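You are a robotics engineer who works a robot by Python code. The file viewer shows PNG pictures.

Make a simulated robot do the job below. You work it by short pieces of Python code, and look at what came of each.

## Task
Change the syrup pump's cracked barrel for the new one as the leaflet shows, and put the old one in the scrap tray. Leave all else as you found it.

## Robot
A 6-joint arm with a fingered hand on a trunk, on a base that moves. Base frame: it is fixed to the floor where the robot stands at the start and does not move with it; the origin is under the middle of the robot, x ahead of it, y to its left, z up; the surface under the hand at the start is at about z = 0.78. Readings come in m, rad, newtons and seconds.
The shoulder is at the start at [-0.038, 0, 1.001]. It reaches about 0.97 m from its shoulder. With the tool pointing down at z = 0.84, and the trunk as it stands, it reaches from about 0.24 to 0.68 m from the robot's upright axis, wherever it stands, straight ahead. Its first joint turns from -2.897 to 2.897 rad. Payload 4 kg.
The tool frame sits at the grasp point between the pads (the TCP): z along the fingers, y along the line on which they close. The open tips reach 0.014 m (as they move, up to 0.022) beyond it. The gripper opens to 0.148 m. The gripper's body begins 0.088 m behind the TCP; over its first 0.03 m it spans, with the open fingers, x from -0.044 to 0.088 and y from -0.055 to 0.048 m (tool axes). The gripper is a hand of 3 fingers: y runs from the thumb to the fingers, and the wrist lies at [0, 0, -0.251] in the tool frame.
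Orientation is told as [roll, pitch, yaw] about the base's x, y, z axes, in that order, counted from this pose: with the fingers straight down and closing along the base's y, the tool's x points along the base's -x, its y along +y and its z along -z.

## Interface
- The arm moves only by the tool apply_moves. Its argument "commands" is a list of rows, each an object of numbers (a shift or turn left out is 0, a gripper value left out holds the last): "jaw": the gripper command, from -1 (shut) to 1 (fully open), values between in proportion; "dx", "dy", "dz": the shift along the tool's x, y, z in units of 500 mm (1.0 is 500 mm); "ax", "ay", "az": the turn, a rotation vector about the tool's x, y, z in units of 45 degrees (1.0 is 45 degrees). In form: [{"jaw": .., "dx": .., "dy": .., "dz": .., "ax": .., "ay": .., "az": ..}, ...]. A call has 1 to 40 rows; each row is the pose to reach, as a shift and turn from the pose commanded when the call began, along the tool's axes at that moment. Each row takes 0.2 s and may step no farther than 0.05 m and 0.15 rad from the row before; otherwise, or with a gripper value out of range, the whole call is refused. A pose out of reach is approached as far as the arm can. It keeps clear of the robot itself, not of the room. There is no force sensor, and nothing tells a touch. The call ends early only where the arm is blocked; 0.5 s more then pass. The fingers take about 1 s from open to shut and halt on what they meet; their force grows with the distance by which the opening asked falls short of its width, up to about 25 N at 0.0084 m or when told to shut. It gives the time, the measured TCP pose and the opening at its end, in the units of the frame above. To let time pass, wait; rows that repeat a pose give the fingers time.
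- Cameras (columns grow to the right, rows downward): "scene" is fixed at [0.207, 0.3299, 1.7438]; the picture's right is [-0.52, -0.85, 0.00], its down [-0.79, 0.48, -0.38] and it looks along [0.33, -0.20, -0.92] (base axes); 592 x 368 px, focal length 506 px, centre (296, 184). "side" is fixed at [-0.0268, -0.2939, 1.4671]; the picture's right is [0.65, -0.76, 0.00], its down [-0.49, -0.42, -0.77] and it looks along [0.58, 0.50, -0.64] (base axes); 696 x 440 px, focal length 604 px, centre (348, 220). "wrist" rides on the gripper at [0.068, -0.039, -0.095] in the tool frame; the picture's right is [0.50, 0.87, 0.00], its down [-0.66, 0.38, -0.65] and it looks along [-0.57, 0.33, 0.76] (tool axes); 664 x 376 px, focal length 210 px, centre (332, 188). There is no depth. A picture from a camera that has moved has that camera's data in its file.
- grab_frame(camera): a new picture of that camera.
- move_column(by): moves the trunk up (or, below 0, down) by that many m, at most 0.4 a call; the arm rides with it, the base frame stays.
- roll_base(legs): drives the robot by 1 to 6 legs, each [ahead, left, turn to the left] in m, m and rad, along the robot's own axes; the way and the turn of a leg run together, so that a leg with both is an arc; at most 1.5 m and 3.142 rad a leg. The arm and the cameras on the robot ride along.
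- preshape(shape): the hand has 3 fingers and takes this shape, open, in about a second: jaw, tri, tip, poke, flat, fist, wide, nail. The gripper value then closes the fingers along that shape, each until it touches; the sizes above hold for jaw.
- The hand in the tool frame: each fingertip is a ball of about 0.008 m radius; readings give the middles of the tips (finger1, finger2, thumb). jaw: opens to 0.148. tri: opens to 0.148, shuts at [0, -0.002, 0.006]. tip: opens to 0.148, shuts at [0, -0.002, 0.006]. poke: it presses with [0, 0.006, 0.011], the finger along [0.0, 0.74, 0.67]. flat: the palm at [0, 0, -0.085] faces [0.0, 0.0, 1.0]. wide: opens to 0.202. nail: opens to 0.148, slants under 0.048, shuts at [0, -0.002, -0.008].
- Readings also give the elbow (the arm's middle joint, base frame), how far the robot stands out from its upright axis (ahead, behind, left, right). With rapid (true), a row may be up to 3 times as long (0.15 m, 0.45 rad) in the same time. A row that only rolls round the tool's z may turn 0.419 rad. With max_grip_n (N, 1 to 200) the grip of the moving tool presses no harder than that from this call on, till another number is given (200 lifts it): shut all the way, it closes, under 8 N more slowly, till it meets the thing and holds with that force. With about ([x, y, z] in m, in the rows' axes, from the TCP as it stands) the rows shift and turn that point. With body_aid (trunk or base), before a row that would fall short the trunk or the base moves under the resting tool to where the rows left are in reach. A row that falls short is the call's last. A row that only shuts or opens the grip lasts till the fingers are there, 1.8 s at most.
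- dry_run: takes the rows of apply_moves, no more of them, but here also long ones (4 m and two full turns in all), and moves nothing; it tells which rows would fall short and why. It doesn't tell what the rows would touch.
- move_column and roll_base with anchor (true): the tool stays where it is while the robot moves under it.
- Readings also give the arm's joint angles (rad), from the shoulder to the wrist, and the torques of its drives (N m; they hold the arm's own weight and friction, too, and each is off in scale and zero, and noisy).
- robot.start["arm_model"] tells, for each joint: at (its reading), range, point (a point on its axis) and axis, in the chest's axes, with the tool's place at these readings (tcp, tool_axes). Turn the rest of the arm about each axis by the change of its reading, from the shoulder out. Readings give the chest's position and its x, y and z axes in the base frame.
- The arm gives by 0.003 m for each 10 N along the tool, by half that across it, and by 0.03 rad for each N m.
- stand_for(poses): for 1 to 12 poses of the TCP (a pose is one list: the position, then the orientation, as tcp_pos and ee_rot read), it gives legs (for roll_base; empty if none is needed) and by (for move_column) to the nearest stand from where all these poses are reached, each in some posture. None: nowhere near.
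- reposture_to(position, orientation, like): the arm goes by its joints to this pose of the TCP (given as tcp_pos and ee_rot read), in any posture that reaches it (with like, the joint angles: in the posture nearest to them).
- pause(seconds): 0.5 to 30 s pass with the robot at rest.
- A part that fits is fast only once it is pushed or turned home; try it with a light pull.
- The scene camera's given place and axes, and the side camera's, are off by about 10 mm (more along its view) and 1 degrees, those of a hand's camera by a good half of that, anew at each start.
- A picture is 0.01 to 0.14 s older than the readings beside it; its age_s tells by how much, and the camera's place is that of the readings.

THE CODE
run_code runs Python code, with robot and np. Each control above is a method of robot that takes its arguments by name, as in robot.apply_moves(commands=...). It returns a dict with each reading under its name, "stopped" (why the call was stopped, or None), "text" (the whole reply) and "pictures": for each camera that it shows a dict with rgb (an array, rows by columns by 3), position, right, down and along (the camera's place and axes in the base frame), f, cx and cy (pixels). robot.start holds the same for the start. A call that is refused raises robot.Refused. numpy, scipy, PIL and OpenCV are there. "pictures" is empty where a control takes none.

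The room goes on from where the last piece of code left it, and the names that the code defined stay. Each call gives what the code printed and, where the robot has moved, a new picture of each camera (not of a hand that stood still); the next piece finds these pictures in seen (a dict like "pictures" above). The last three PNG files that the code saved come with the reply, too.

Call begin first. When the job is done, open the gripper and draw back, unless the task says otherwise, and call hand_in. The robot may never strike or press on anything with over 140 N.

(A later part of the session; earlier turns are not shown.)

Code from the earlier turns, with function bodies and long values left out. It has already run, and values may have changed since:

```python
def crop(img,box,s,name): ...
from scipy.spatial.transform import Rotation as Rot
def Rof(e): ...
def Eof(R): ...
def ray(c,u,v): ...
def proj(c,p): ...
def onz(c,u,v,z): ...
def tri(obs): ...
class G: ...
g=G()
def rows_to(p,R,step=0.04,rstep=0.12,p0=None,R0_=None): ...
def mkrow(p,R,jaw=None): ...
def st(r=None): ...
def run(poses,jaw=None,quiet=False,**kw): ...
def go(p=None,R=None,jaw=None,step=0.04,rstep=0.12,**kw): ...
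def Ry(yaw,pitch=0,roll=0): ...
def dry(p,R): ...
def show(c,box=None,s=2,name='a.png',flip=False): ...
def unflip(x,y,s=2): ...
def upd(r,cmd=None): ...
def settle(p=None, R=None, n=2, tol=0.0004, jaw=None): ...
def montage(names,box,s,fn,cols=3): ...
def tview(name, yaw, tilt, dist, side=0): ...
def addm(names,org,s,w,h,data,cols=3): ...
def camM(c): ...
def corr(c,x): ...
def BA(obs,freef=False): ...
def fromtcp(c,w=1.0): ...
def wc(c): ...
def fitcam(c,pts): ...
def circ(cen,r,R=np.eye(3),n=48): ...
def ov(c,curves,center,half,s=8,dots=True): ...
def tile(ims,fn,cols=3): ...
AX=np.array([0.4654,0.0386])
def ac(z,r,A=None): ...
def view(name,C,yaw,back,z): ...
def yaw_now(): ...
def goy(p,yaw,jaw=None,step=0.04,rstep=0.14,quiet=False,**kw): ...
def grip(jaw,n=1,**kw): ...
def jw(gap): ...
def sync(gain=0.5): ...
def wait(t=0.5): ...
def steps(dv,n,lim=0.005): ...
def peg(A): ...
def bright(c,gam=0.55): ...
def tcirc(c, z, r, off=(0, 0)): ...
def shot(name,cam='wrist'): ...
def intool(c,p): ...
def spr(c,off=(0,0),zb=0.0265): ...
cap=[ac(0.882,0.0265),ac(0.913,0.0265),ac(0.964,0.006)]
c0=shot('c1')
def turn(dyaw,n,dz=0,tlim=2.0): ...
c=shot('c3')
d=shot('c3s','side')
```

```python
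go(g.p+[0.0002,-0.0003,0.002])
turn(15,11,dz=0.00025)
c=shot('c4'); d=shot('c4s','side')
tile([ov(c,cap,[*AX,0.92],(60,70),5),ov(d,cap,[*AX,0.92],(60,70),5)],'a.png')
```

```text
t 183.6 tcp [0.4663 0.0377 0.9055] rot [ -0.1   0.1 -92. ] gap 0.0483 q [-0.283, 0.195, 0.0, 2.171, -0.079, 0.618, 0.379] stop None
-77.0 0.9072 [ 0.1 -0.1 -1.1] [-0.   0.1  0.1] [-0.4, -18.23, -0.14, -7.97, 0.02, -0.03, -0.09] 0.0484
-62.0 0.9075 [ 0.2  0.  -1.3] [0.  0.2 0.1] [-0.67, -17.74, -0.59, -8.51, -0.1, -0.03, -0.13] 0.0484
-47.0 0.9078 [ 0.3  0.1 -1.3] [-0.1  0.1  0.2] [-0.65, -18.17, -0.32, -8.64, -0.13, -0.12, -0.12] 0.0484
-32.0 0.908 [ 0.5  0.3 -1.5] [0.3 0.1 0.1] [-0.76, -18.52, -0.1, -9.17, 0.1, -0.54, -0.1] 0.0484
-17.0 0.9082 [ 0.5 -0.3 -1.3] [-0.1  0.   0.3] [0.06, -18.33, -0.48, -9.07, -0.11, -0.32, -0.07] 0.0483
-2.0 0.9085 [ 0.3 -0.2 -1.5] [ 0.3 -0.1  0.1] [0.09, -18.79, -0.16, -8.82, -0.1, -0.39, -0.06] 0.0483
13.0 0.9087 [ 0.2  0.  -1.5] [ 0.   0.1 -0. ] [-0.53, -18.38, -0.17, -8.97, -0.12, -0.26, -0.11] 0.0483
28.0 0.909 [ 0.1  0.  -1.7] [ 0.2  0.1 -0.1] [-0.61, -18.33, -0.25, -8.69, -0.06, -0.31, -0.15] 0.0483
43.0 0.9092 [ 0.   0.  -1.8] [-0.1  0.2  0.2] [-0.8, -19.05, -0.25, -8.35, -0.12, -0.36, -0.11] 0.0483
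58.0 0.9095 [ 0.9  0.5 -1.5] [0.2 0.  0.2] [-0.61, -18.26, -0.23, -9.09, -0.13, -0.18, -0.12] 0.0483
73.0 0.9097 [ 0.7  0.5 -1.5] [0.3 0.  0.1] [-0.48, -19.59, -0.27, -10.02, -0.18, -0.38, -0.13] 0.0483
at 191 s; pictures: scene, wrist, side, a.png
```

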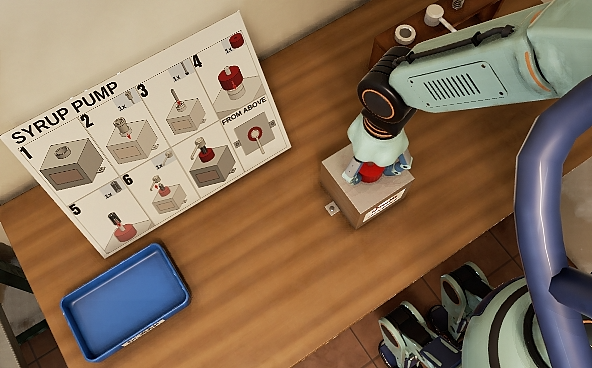

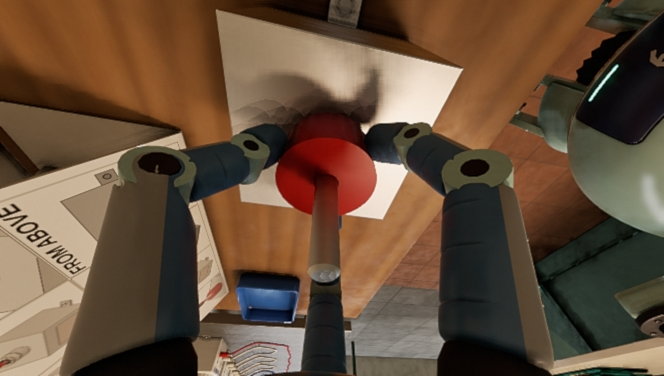

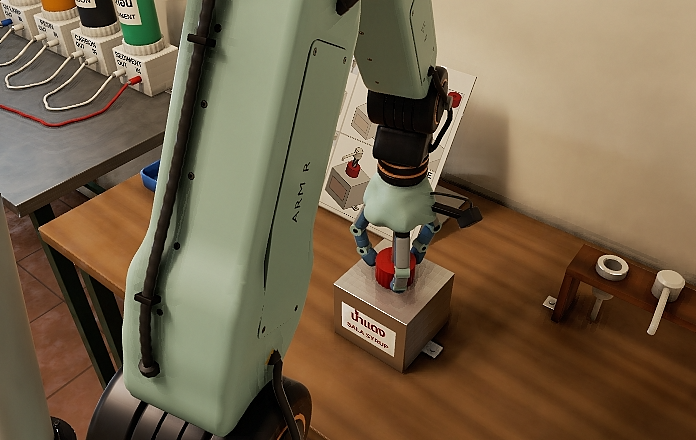

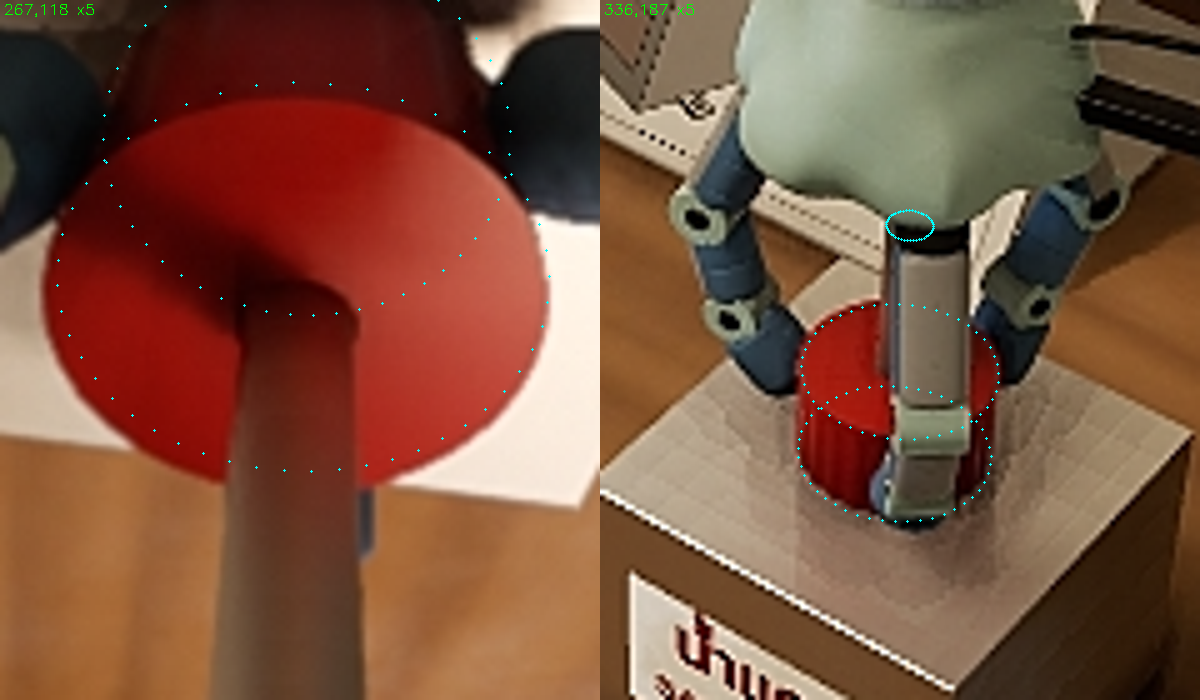

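```python
g.unscrewed=303
go(g.p+[0,0,-0.002]); grip(jw(0.075),2); wait()
goy(None,-230,rstep=0.4); wait()
c=shot('c5'); d=shot('c5s','side')
cap2=[ac(0.886,0.0265),ac(0.917,0.0265),ac(0.964,0.006)]
tile([ov(c,cap2,[*AX,0.92],(60,70),5),ov(d,cap2,[*AX,0.92],(60,70),5)],'a.png')
grip(jw(0.062)); grip(-1,2,max_grip_n=25); wait()
go(g.p+[0,0,0.001])
turn(15,8,dz=0.0002)
```

```text
t 191.8 tcp [0.467  0.0391 0.908 ] rot [ 0.  -0.3 73. ] gap 0.0483 q [-0.283, 0.192, 0.0, 2.171, -0.072, 0.618, -2.505] stop None
jaw 0.014 gap 0.075 tips [[0.0392, 0.0223, 0.0057], [-0.0407, 0.0229, 0.0061], [-0.0005, -0.0449, 0.0061]] None
   meas [0.4673 0.0369 0.9089] [-0.06 -0.46 72.99] meas-model mm [ 1.2 -1.7  1.2] tq [-0.1, -14.34, -0.46, -5.43, 0.03, 0.07, -0.03]
t 197.6 tcp [0.4659 0.0388 0.9095] rot [ -0.3  -0.3 130.1] gap 0.075 q [-0.281, 0.188, 0.0, 2.173, -0.072, 0.62, 2.78] stop None
   meas [0.4662 0.039  0.9091] [ -0.29  -0.29 130.12] meas-model mm [0.1 0.4 1.4] tq [-0.32, -14.33, -0.3, -5.53, -0.01, 0.03, -0.12]
jaw -0.162 gap 0.0622 tips [[0.0319, 0.018, 0.0055], [-0.0343, 0.0186, 0.0055], [0.0007, -0.0391, 0.0063]] None
jaw -1 gap 0.0497 tips [[0.0268, 0.0158, 0.0046], [-0.0275, 0.0162, 0.0059], [-0.0011, -0.0313, 0.0049]] None
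   meas [0.4659 0.0386 0.9077] [ -0.29  -0.29 130.18] meas-model mm [-0.2  0.  -0. ] tq [-0.34, -15.26, -0.39, -6.12, 0.01, 0.02, -0.02]
t 201.2 tcp [0.4658 0.0387 0.9079] rot [ -0.3  -0.3 130.2] gap 0.0497 q [-0.283, 0.188, 0.0, 2.173, -0.072, 0.618, 2.78] stop None
-215.0 0.9089 [ 0.  -0.1 -0.9] [0.2 0.1 0. ] [-0.41, -17.31, -0.51, -7.43, 0.05, 0.12, -0.13] 0.0497
-200.0 0.9091 [ 0.1 -0.1 -1. ] [-0.  -0.2  0.1] [-0.27, -16.79, -0.34, -7.85, 0.0, -0.12, -0.14] 0.0496
-185.0 0.9093 [ 0.8  0.4 -0.6] [ 0.2 -0.1  0.2] [0.99, -16.46, -0.51, -6.73, -0.21, 0.4, -0.12] 0.0496
-170.0 0.9095 [ 0.8  0.4 -0.6] [0.2 0.1 0.2] [0.7, -17.43, -0.21, -6.66, -0.23, 0.44, -0.05] 0.0496
-155.0 0.9097 [ 0.8  0.6 -0.6] [-0.  -0.1  0.2] [-0.55, -17.53, -0.37, -7.6, -0.08, -0.1, -0.14] 0.0496
-140.0 0.9099 [ 1.2  0.5 -0.8] [0.2 0.1 0.1] [1.07, -16.73, -0.36, -7.06, -0.33, 0.25, -0.07] 0.0496
-125.0 0.9101 [ 0.9 -0.1 -1. ] [0.1 0.1 0.3] [0.86, -16.27, -0.23, -6.38, -0.13, 0.68, -0.12] 0.0496
-110.0 0.9103 [ 0.9 -0.1 -1.1] [0.2 0.1 0.3] [1.07, -16.74, -0.41, -6.67, -0.38, 0.49, -0.11] 0.0496
at 208 s; pictures: scene, wrist, side, a.png
```

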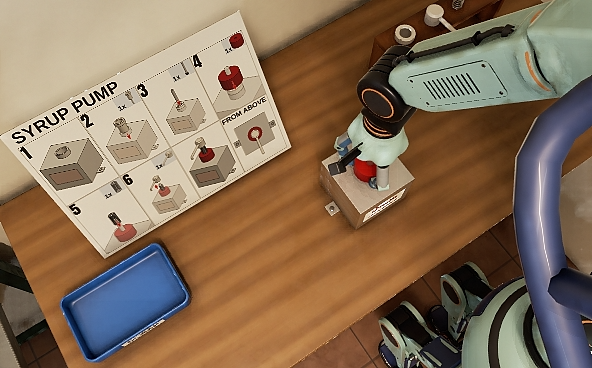

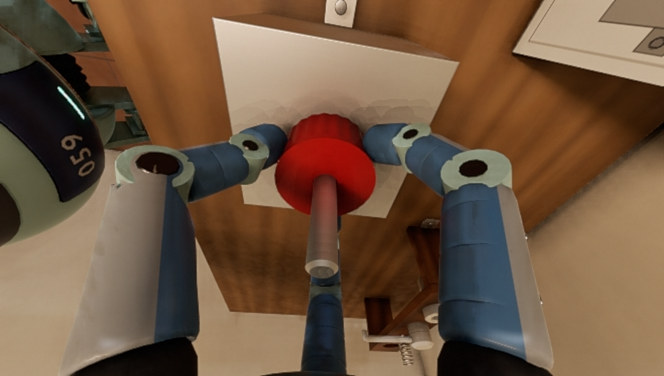

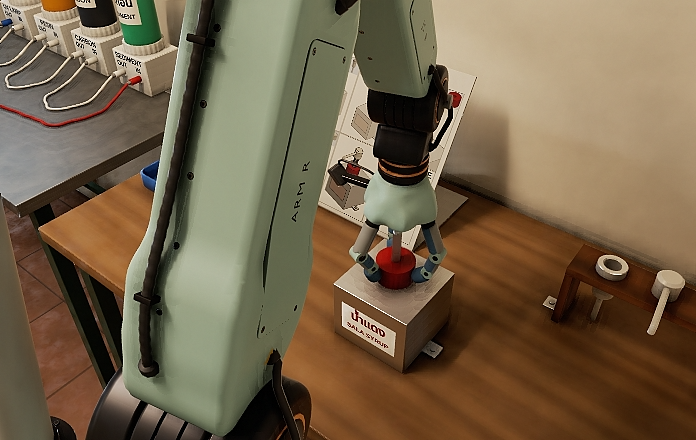

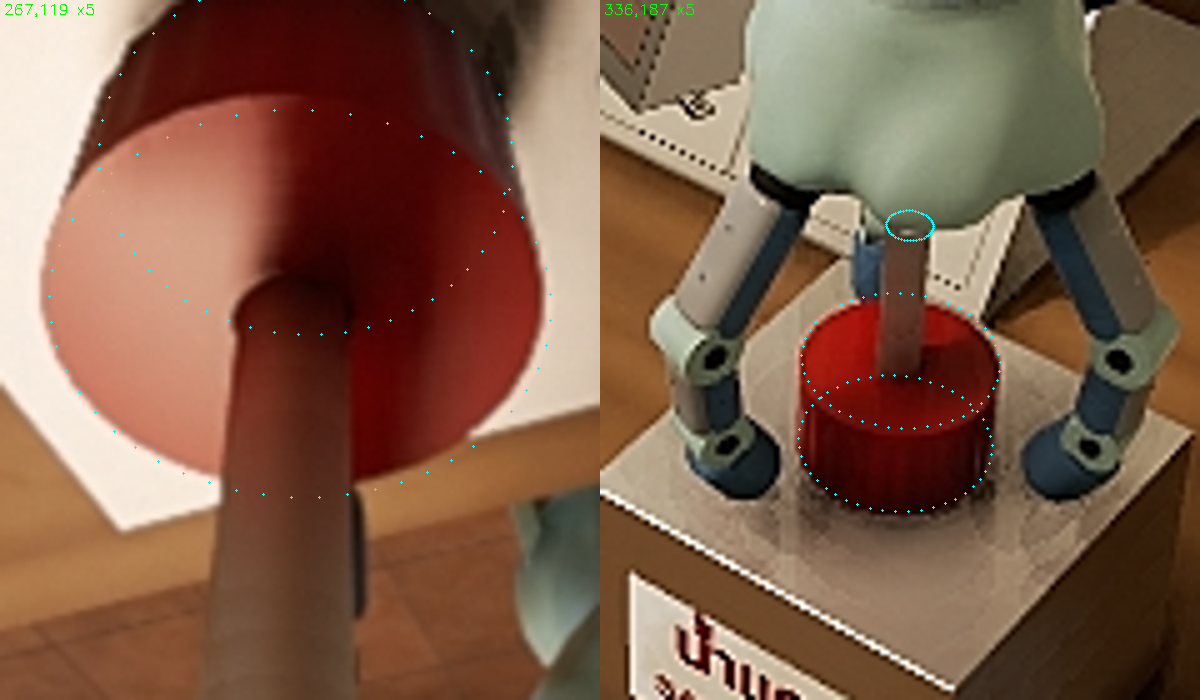

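```python
turn(15,12,dz=0.00017)
c=shot('c6'); d=shot('c6s','side')
cap2=[ac(0.888,0.0265),ac(0.919,0.0265),ac(0.964,0.006)]
tile([ov(c,cap2,[*AX,0.92],(60,70),5),ov(d,cap2,[*AX,0.92],(60,70),5)],'a.png')
```

```text
-95.0 0.9105 [ 0.6  0.  -1.2] [0.1 0.1 0.1] [0.13, -16.82, -0.34, -5.79, -0.08, 0.81, -0.12] 0.0493
-80.0 0.9107 [ 0.8  0.3 -1.1] [0.2 0.2 0.1] [-1.48, -17.78, -0.6, -8.72, 0.19, -0.35, -0.11] 0.0494
-65.0 0.9109 [-0.3  0.  -1.9] [ 0.2 -0.1  0.3] [-0.17, -18.61, -0.33, -8.84, -0.06, -0.39, -0.03] 0.0494
-50.0 0.911 [-0.3  0.1 -1.9] [0.1 0.1 0.2] [-0.65, -18.19, -0.31, -8.92, -0.09, -0.19, -0.11] 0.0494
-35.0 0.9112 [-0.4  0.1 -1.8] [0.1 0.1 0.1] [-0.67, -19.74, -0.39, -8.74, -0.23, -0.03, -0.11] 0.0493
-20.0 0.9114 [-0.5  0.2 -2. ] [0.3 0.  0.2] [-0.54, -18.33, -0.48, -9.31, -0.06, -0.32, -0.07] 0.0495
-5.0 0.9115 [0.  1.5 0.5] [0.  0.1 0.1] [-0.54, -18.29, -0.3, -8.76, -0.13, -0.17, -0.1] 0.0495
10.0 0.9117 [0.1 1.  0.4] [-0.   0.1  0.3] [1.76, -18.41, -0.47, -8.6, -0.65, 0.05, -0.12] 0.0493
25.0 0.9119 [0.2 1.1 0.5] [ 0.3 -0.1  0.3] [0.59, -19.99, -0.27, -10.11, -0.24, -0.57, -0.04] 0.0493
40.0 0.912 [0.1 1.2 0.4] [ 0.2 -0.   0.1] [-0.53, -18.52, -0.33, -8.89, -0.09, -0.31, -0.12] 0.0493
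55.0 0.9122 [0.1 1.  0.3] [0.  0.  0.1] [0.85, -18.46, -0.29, -7.64, -0.28, 0.21, -0.15] 0.0493
70.0 0.9124 [ 1.  -0.2 -2.3] [0.1 0.2 0.1] [0.57, -19.19, -0.34, -8.6, -0.23, 0.46, -0.12] 0.0493
at 216 s; pictures: scene, wrist, side, a.png
```

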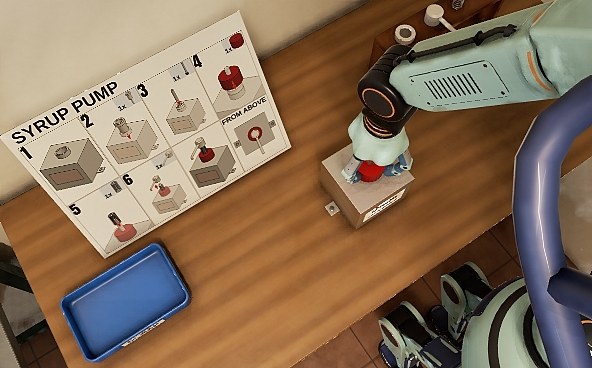

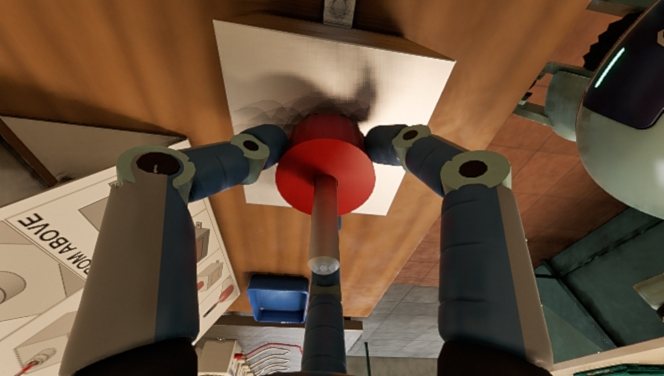

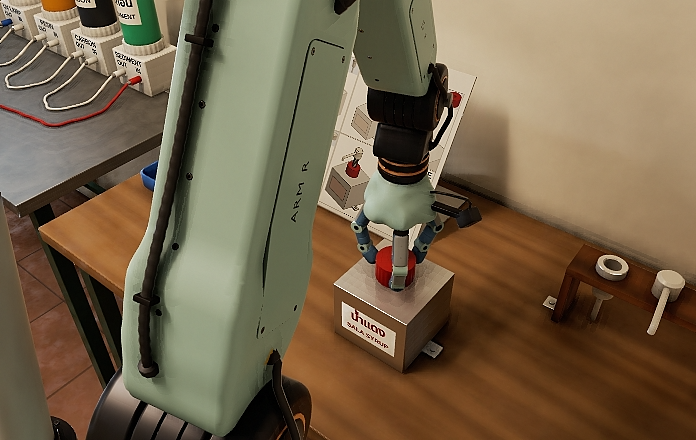

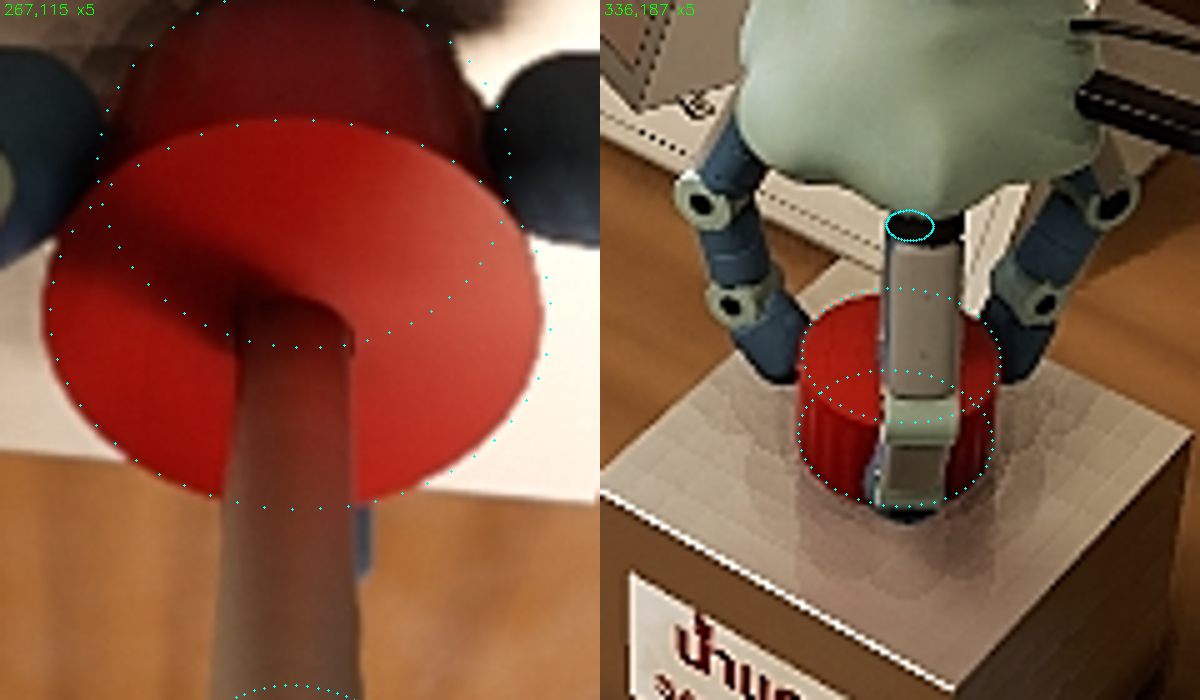

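```python
g.unscrewed=603
go(g.p+[0,0,-0.002]); grip(jw(0.075),2)
goy(None,-230,rstep=0.4); wait()
grip(jw(0.062)); grip(-1,2,max_grip_n=25); wait()
c0=shot('c7')
go(g.p+[0,0,0.001])
turn(15,12,dz=0.00015)
c=shot('c8'); d=shot('c8s','side')
cap2=[ac(0.890,0.0265),ac(0.921,0.0265),ac(0.964,0.006)]
tile([ov(c,cap2,[*AX,0.92],(60,70),5),ov(d,cap2,[*AX,0.92],(60,70),5)],'a.png')
```

```text
t 216.6 tcp [0.4672 0.0385 0.9097] rot [ 0.1  0.  70. ] gap 0.0493 q [-0.284, 0.185, 0.0, 2.169, -0.077, 0.628, -2.447] stop None
jaw 0.014 gap 0.0756 tips [[0.04, 0.0225, 0.0059], [-0.0396, 0.0234, 0.0056], [-0.0006, -0.0461, 0.0049]] None
t 222.0 tcp [0.4659 0.0381 0.9092] rot [ -0.1   0.1 129.9] gap 0.0756 q [-0.284, 0.187, 0.0, 2.169, -0.08, 0.627, 2.794] stop None
   meas [0.4658 0.0378 0.9092] [ -0.06   0.11 130.23] meas-model mm [-0.3 -0.8 -1.2] tq [-0.25, -14.15, -0.2, -5.75, 0.01, 0.08, -0.12]
jaw -0.162 gap 0.0605 tips [[0.0327, 0.0188, 0.0066], [-0.0329, 0.0192, 0.0059], [-0.0002, -0.0382, 0.0061]] None
jaw -1 gap 0.0483 tips [[0.0272, 0.0153, 0.0044], [-0.028, 0.0158, 0.0068], [-0.0004, -0.0308, 0.0043]] None
   meas [0.4678 0.0383 0.9103] [ -0.06   0.11 130.23] meas-model mm [ 1.7 -0.3 -0.1] tq [-0.05, -14.96, -0.5, -5.86, -0.06, 0.21, -0.06]
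t 225.6 tcp [0.4676 0.0385 0.9104] rot [ -0.1   0.1 130.2] gap 0.0482 q [-0.286, 0.187, 0.0, 2.171, -0.082, 0.625, 2.789] stop None
-215.0 0.9115 [ 1.7 -0.3 -0.8] [ 0.1 -0.1  0.1] [0.41, -16.49, -0.3, -6.5, -0.13, 0.61, -0.1] 0.0482
-200.0 0.9117 [-0.1 -0.9 -1.5] [ 0.1 -0.  -0.1] [0.13, -16.54, -0.46, -6.92, -0.1, 0.32, -0.13] 0.0482
-185.0 0.9118 [-0.1 -0.8 -1.5] [ 0.1 -0.   0.2] [0.85, -16.82, -0.43, -6.35, -0.32, 0.59, -0.1] 0.0482
-170.0 0.912 [-0.1 -0.7 -1.6] [ 0.1  0.1 -0.2] [0.99, -16.41, -0.54, -6.18, -0.37, 0.56, -0.13] 0.0481
-155.0 0.9121 [-0.2 -0.5 -1.5] [0.2 0.1 0.1] [0.93, -16.52, -0.32, -6.26, -0.38, 0.65, -0.09] 0.0481
-140.0 0.9123 [ 0.4  0.1 -1.4] [-0.  -0.   0.3] [0.69, -16.21, -0.41, -6.76, -0.22, 0.33, -0.09] 0.0482
-125.0 0.9124 [ 0.3  0.  -1.4] [0.1 0.2 0.2] [0.7, -16.17, -0.31, -6.65, -0.45, 0.62, -0.1] 0.0481
-110.0 0.9126 [ 0.1  0.1 -1.5] [ 0.1 -0.   0. ] [0.88, -16.29, -0.33, -6.51, -0.38, 0.53, -0.06] 0.0481
-95.0 0.9127 [ 0.1 -0.1 -1.4] [-0.1  0.2  0.1] [1.56, -16.66, -0.29, -6.79, -0.67, 0.28, -0.1] 0.0482
-80.0 0.9129 [ 0.   0.  -1.6] [ 0.2 -0.2  0.1] [2.02, -16.2, -0.28, -7.05, -0.7, -0.21, -0.08] 0.0482
-65.0 0.913 [ 0.1  0.2 -2.3] [ 0.2 -0.1  0. ] [0.68, -15.71, -0.39, -5.91, -0.45, 0.43, -0.13] 0.0481
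-50.0 0.9132 [ 0.1  0.  -2.2] [ 0.1  0.2 -0. ] [1.66, -16.35, -0.34, -7.18, -0.74, 0.25, -0.15] 0.0481
at 235 s; pictures: scene, wrist, side, a.png
```

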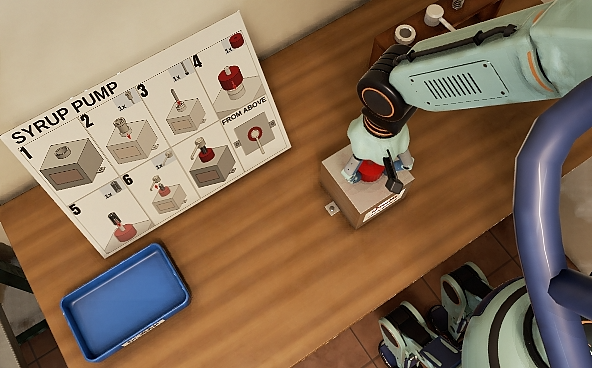

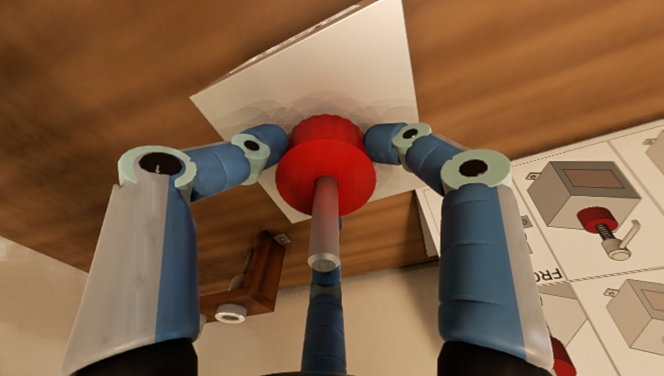

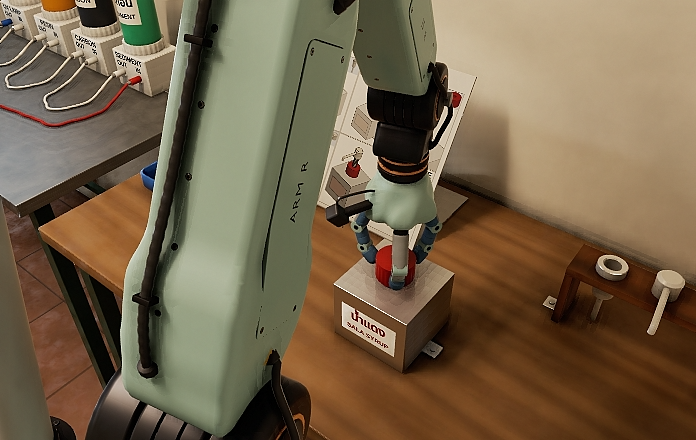

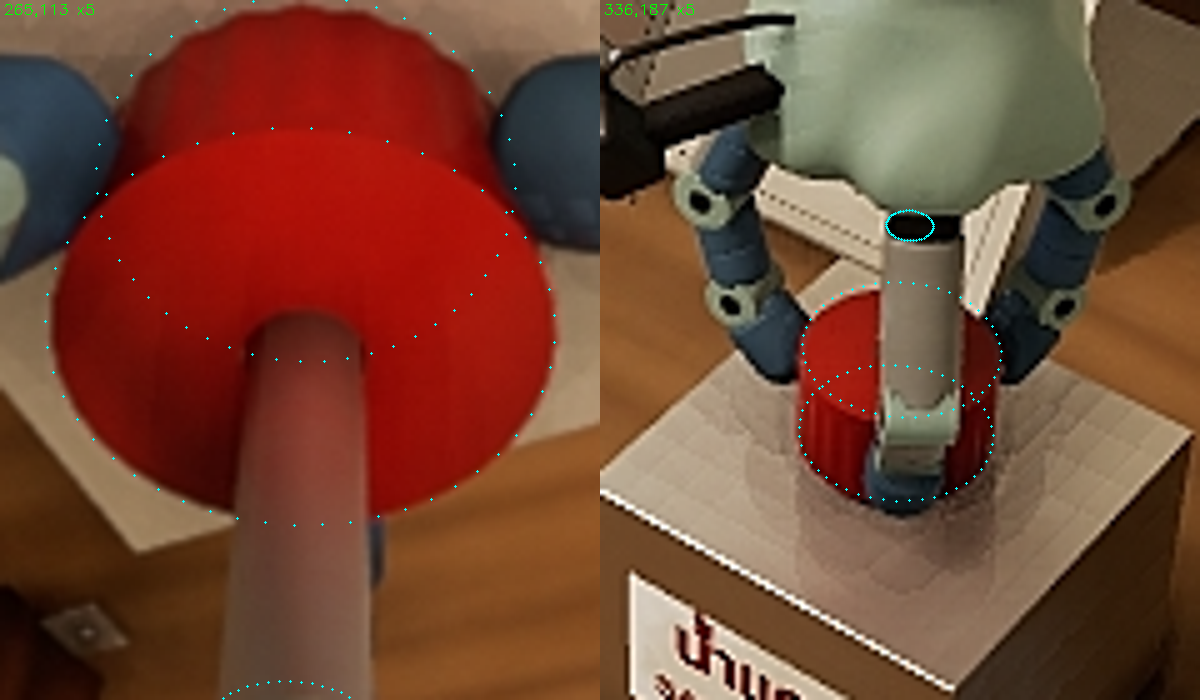

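```python
steps([0,-0.0001,0.001],3,lim=0.0045)
```

```text
[0.4661 0.0385 0.9142] [-0.1  0.2 -3. ] [ -0.1   0.1 -50. ] [0.42, -18.27, -0.34, -6.7, -0.4, 0.62, -0.07] 0.0484
[0.4661 0.0384 0.9152] [-0.1  0.3 -4.1] [ -0.1   0.1 -50. ] [1.08, -17.19, -0.25, -6.96, -0.39, 0.63, -0.13] 0.0484
[0.4661 0.0383 0.9162] [-1.1  0.7 -5.5] [ -0.1   0.1 -50. ] [0.41, -19.45, -0.29, -7.32, -0.4, 0.82, -0.05] 0.048
halt
at 236 s; pictures: scene, wrist, side
```

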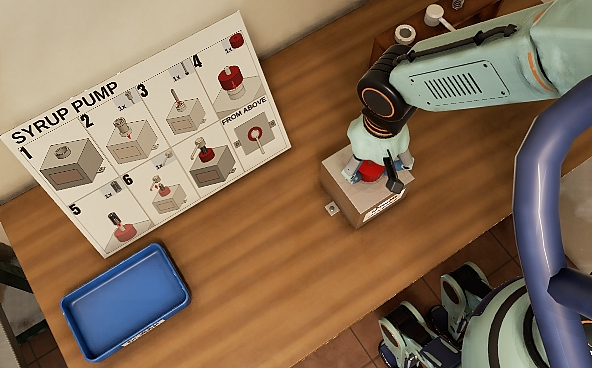

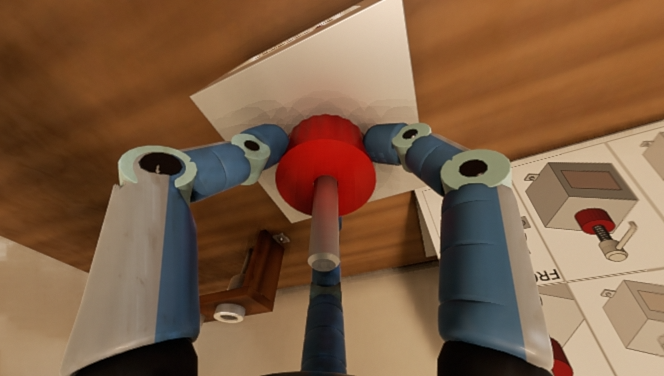

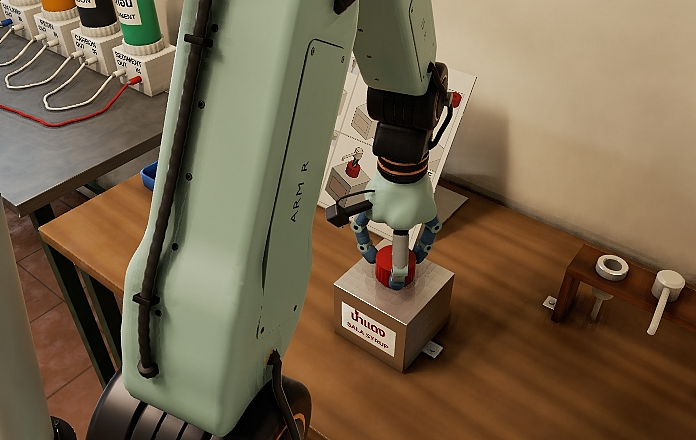

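```python
go(g.p+[0,0,-0.0025])
turn(15,8,dz=0.00012)
c=shot('c9'); d=shot('c9s','side')
tile([ov(c,cap2,[*AX,0.92],(60,70),5),ov(d,cap2,[*AX,0.92],(60,70),5)],'a.png')
```

```text
t 235.9 tcp [0.4652 0.039  0.9104] rot [ -0.1   0.2 -50. ] gap 0.0482 q [-0.284, 0.185, 0.0, 2.166, -0.075, 0.635, -0.354] stop None
-35.0 0.9138 [-1.2  0.6 -3.3] [0.2 0.1 0.2] [0.3, -16.45, -0.62, -6.75, -0.4, 0.49, -0.08] 0.0482
-20.0 0.9139 [-1.3  0.5 -3.2] [0.  0.1 0. ] [1.05, -16.27, -0.48, -6.55, -0.36, 0.43, -0.12] 0.0479
-5.0 0.914 [-1.2  0.4 -3.2] [ 0.2 -0.   0.1] [0.56, -16.73, -0.49, -8.45, -0.45, -0.43, -0.12] 0.0481
10.0 0.9142 [-1.1  0.2 -3.4] [ 0.4 -0.1  0.1] [0.58, -16.06, -0.15, -8.15, -0.46, -0.46, -0.09] 0.0481
25.0 0.9143 [-0.9 -0.6 -3.5] [ 0.2 -0.  -0. ] [2.03, -17.14, -0.49, -7.44, -0.59, 0.21, -0.07] 0.048
40.0 0.9144 [-1.  -0.7 -3.5] [0.  0.  0.1] [1.0, -17.18, -0.31, -6.65, -0.41, 0.33, -0.11] 0.048
55.0 0.9145 [-0.9 -0.7 -3.4] [ 0.1 -0.1  0.1] [-0.48, -16.8, -0.44, -7.0, -0.29, 0.06, -0.13] 0.0481
70.0 0.9146 [-0.4 -0.7 -3.4] [ 0.1 -0.1  0.3] [1.04, -16.73, -0.21, -8.46, -0.41, -0.3, -0.1] 0.048
at 243 s; pictures: scene, wrist, side, a.png
```

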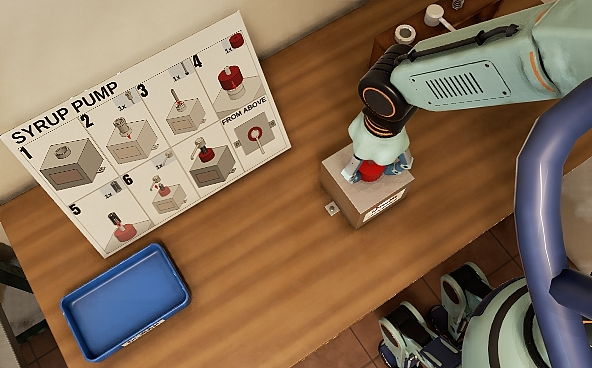

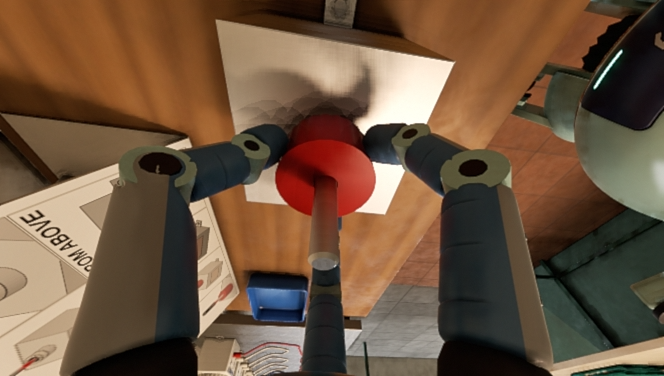

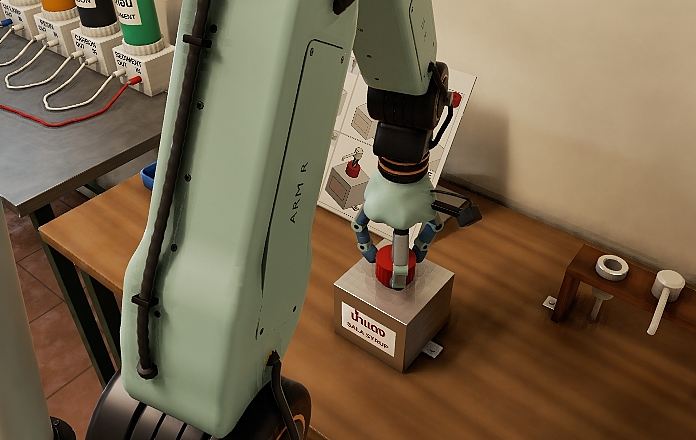

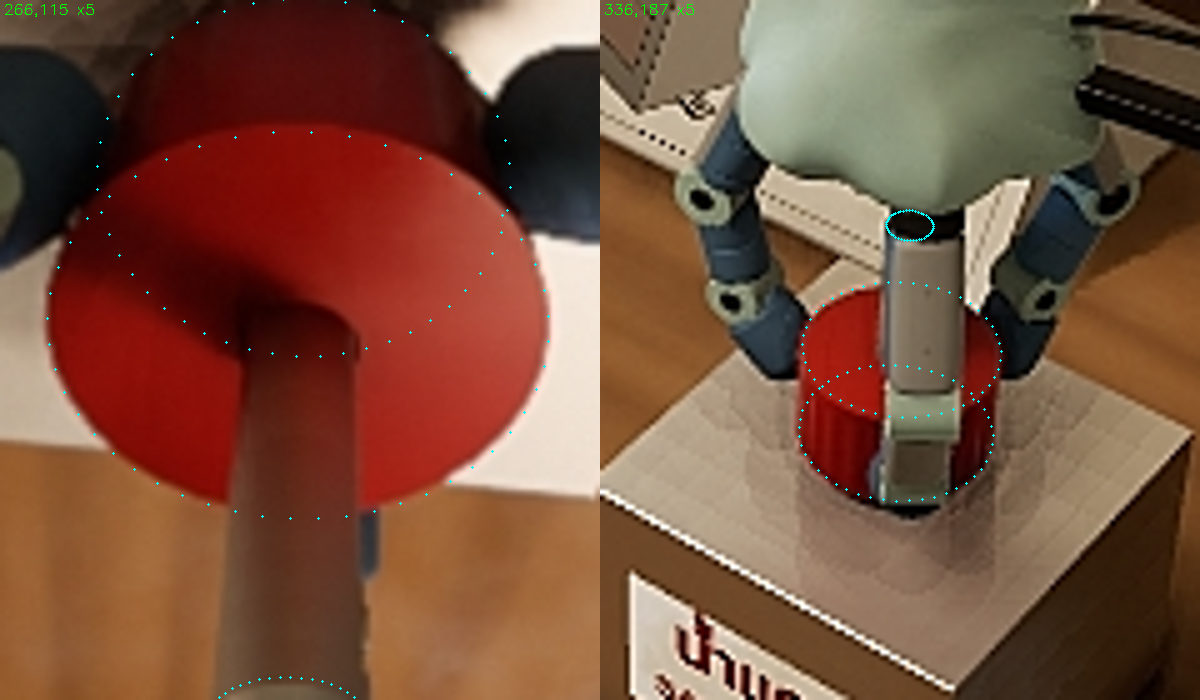

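```python
g.unscrewed=903
steps([0,0,0.001],3,lim=0.0055)
```

```text
[0.4661 0.0383 0.9156] [ 0.4  0.1 -2.3] [-0.1 -0.1 70.3] [1.73, -18.5, -0.39, -8.37, -0.57, 0.11, -0.15] 0.048
[0.4661 0.0383 0.9166] [ 0.3  0.3 -3.1] [-0.1 -0.1 70.3] [-0.01, -20.04, -0.5, -8.62, -0.2, 0.07, -0.13] 0.048
[0.4661 0.0383 0.9176] [ 0.3  0.3 -4.1] [-0.1 -0.1 70.2] [0.54, -19.21, -0.46, -9.24, -0.24, -0.12, -0.03] 0.048
at 244 s; pictures: scene, wrist, side
```

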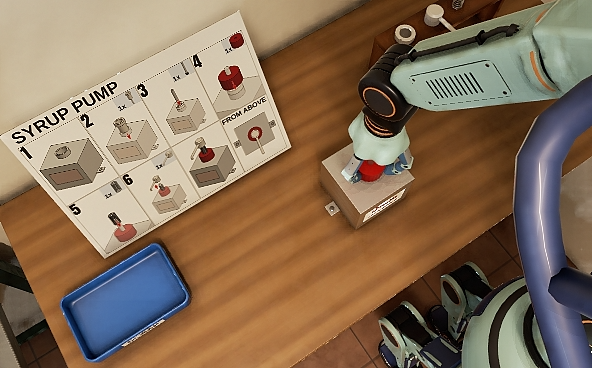

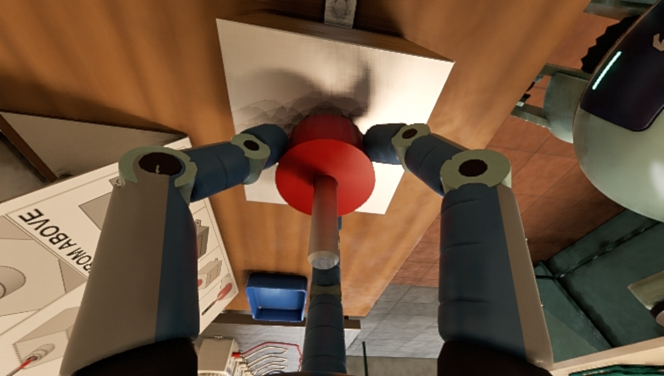

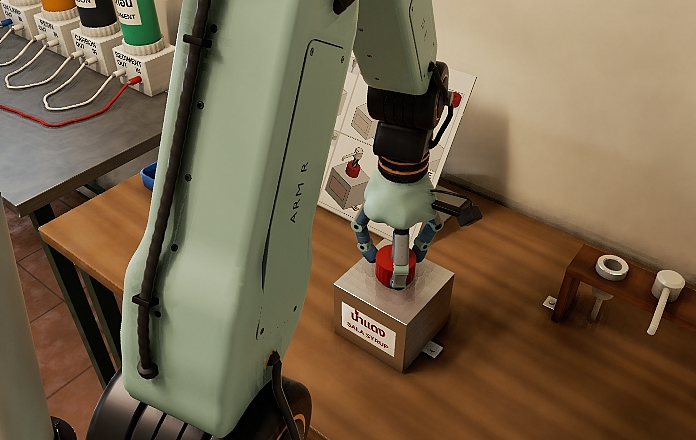

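```python
go(g.p+[0,0,-0.0045]); grip(jw(0.075),2)
goy(None,-230,rstep=0.4); wait()
c0=shot('c10'); d0=shot('c10s','side')
grip(jw(0.062)); grip(-1,2,max_grip_n=25); wait()
go(g.p+[0,0,0.002])
turn(20,12,dz=0.00017)
c=shot('c11'); d=shot('c11s','side')
tile([ov(d0,cap2,[*AX,0.92],(50,70),5),ov(c,cap2,[*AX,0.92],(60,70),5),ov(d,cap2,[*AX,0.92],(50,70),5)],'a.png')
```

```text
t 244.0 tcp [0.4666 0.0385 0.9131] rot [ 0.1 -0.3 70.2] gap 0.048 q [-0.283, 0.18, 0.0, 2.169, -0.075, 0.632, -2.454] stop None
jaw 0.014 gap 0.0749 tips [[0.0389, 0.023, 0.006], [-0.0392, 0.0226, 0.0066], [0.0004, -0.0453, 0.0065]] None
t 249.3 tcp [0.4649 0.0371 0.9129] rot [ -0.1   0.1 130. ] gap 0.0749 q [-0.281, 0.178, 0.0, 2.169, -0.077, 0.634, 2.786] stop None
   meas [0.465  0.0371 0.9126] [ -0.11   0.11 130.06] meas-model mm [-1.1 -1.2 -0.5] tq [-0.21, -14.04, -0.5, -5.51, -0.02, 0.06, -0.11]
jaw -0.162 gap 0.0631 tips [[0.0329, 0.019, 0.0048], [-0.0331, 0.0192, 0.0066], [-0.0003, -0.039, 0.0055]] None
jaw -1 gap 0.0496 tips [[0.0264, 0.0152, 0.0044], [-0.0281, 0.0158, 0.0053], [-0.0002, -0.0325, 0.0048]] None
   meas [0.4666 0.0382 0.9123] [ -0.11   0.11 130.06] meas-model mm [ 0.5 -0.1 -0.8] tq [0.19, -14.79, -0.5, -5.41, -0.15, 0.29, -0.06]
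t 253.2 tcp [0.4666 0.0382 0.9126] rot [ -0.1   0.1 130.1] gap 0.0497 q [-0.283, 0.18, 0.0, 2.168, -0.077, 0.634, 2.786] stop None
-210.0 0.9153 [ 0.6  0.3 -2.7] [0.  0.  0.1] [-1.17, -15.6, -0.44, -5.46, 0.27, 0.34, -0.12] 0.0497
-190.0 0.9155 [ 0.8  0.2 -2.7] [0.2 0.  0.2] [0.58, -15.18, -0.39, -5.73, -0.3, 0.72, -0.12] 0.0497
-170.0 0.9157 [ 0.9 -0.5 -2.9] [0.2 0.  0. ] [0.65, -16.11, -0.53, -6.23, -0.3, 0.75, -0.11] 0.0497
-150.0 0.9158 [ 0.9 -0.1 -2.8] [0.1 0.  0.1] [0.46, -15.86, -0.4, -6.07, -0.37, 0.77, -0.1] 0.0497
-130.0 0.916 [ 0.6  0.  -3. ] [ 0.3 -0.2  0.5] [2.03, -15.46, -0.42, -4.43, -0.66, 1.03, -0.1] 0.0497
-110.0 0.9162 [ 0.6  0.9 -2.7] [ 0.2 -0.1  0.3] [0.64, -16.49, -0.31, -6.06, -0.47, 0.62, -0.06] 0.0496
-90.0 0.9163 [ 0.4  1.  -2.7] [ 0.2 -0.1  0.4] [1.65, -16.98, -0.23, -6.86, -0.69, 0.28, -0.09] 0.0496
-70.0 0.9165 [ 0.1  0.9 -2.7] [0.1 0.2 0.3] [1.77, -16.95, -0.45, -7.18, -0.7, 0.2, -0.11] 0.0496
-50.0 0.9167 [-0.4  0.9 -2.9] [0.2 0.1 0.3] [0.93, -15.96, -0.43, -6.78, -0.41, -0.28, -0.08] 0.0501
-30.0 0.9168 [ 0.3 -0.6 -0.4] [0.1 0.1 0.1] [0.01, -14.06, -0.24, -6.27, -0.2, -0.33, -0.02] 0.0501
-10.0 0.917 [ 0.2 -0.8 -1. ] [ 0.2 -0.   0.3] [0.78, -14.19, -0.49, -6.84, -0.41, -0.28, -0.14] 0.0501
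10.0 0.9172 [ 0.4 -0.8 -1.1] [ 0.2 -0.1  0. ] [0.41, -15.1, -0.46, -6.48, -0.44, -0.49, -0.13] 0.0501
at 265 s; pictures: scene, wrist, side, a.png
```

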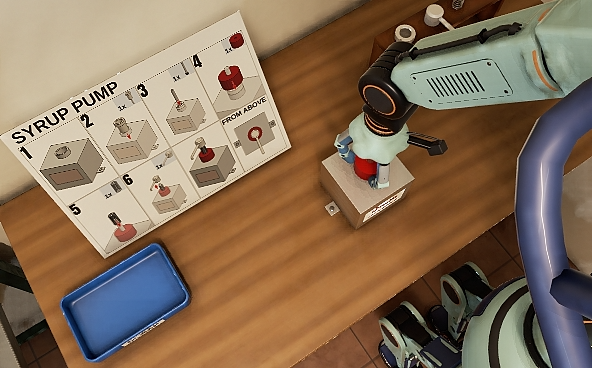

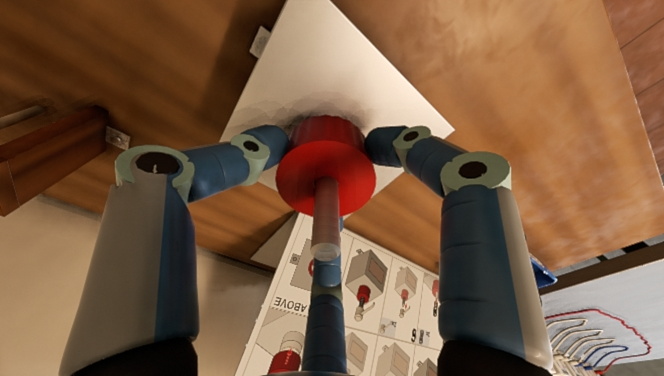

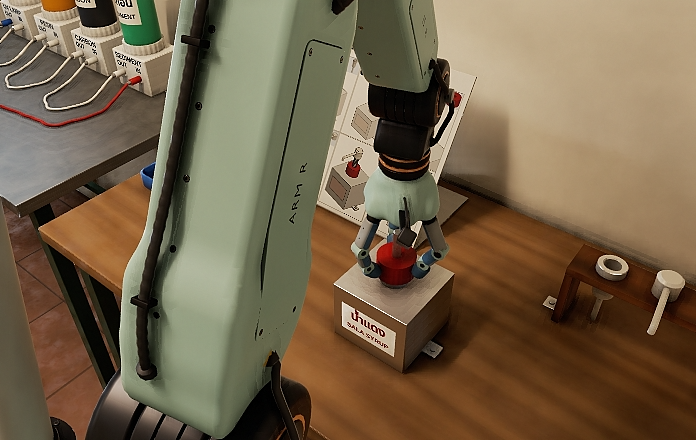

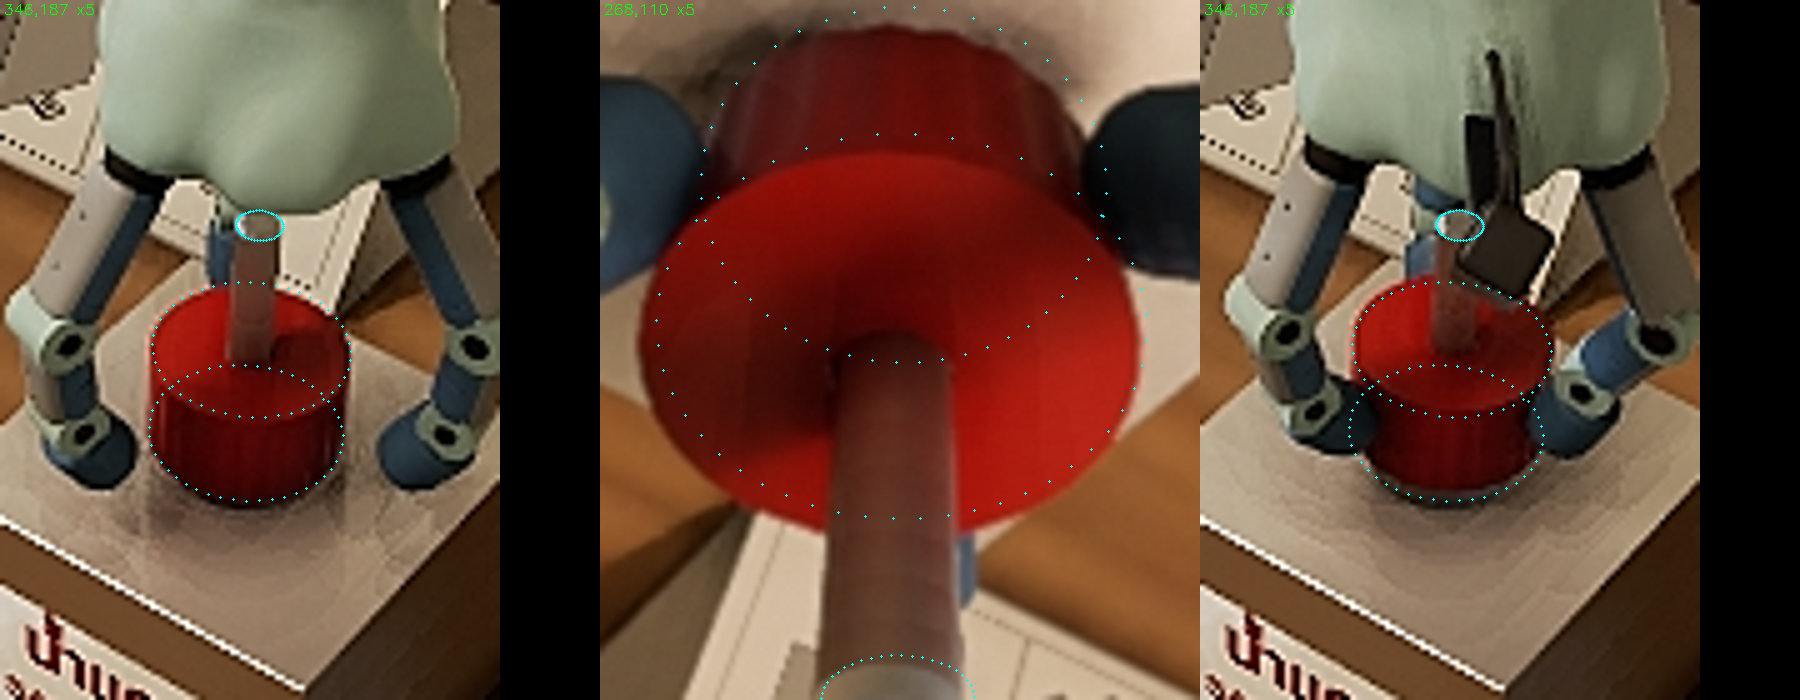

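```python
steps([0,0,0.004],5,lim=0.005)
c=shot('c12'); d=shot('c12s','side')
tile([ov(c,[],[*AX,0.93],(60,70),5),ov(d,[],[*AX,0.93],(50,70),5)],'a.png')
```

```text
[0.4661 0.0383 0.9212] [ 1.3 -0.8 -1.4] [ 0.1 -0.2 10. ] [0.11, -14.71, -0.54, -6.38, -0.14, 0.05, -0.01] 0.0501
[0.4661 0.0383 0.9252] [ 1.3 -1.5 -1.4] [ 0.1 -0.2  9.9] [0.18, -14.12, -0.1, -5.54, 0.01, 0.05, -0.11] 0.0501
[0.4661 0.0383 0.9292] [-1.   1.9 -2.1] [ 0.1 -0.2  9.9] [-0.23, -14.27, -0.45, -6.1, -0.02, 0.16, -0.05] 0.0501
[0.4661 0.0383 0.9332] [-0.4 -0.1 -0.6] [ 0.1 -0.1 10. ] [-0.12, -13.08, -0.23, -6.19, 0.06, 0.13, -0.07] 0.0501
[0.4661 0.0383 0.9372] [-0.4  0.3 -2.1] [ 0.1  0.  10. ] [-0.12, -14.09, -0.3, -6.14, 0.0, 0.18, -0.07] 0.0501
at 267 s; pictures: scene, wrist, side, a.png
```

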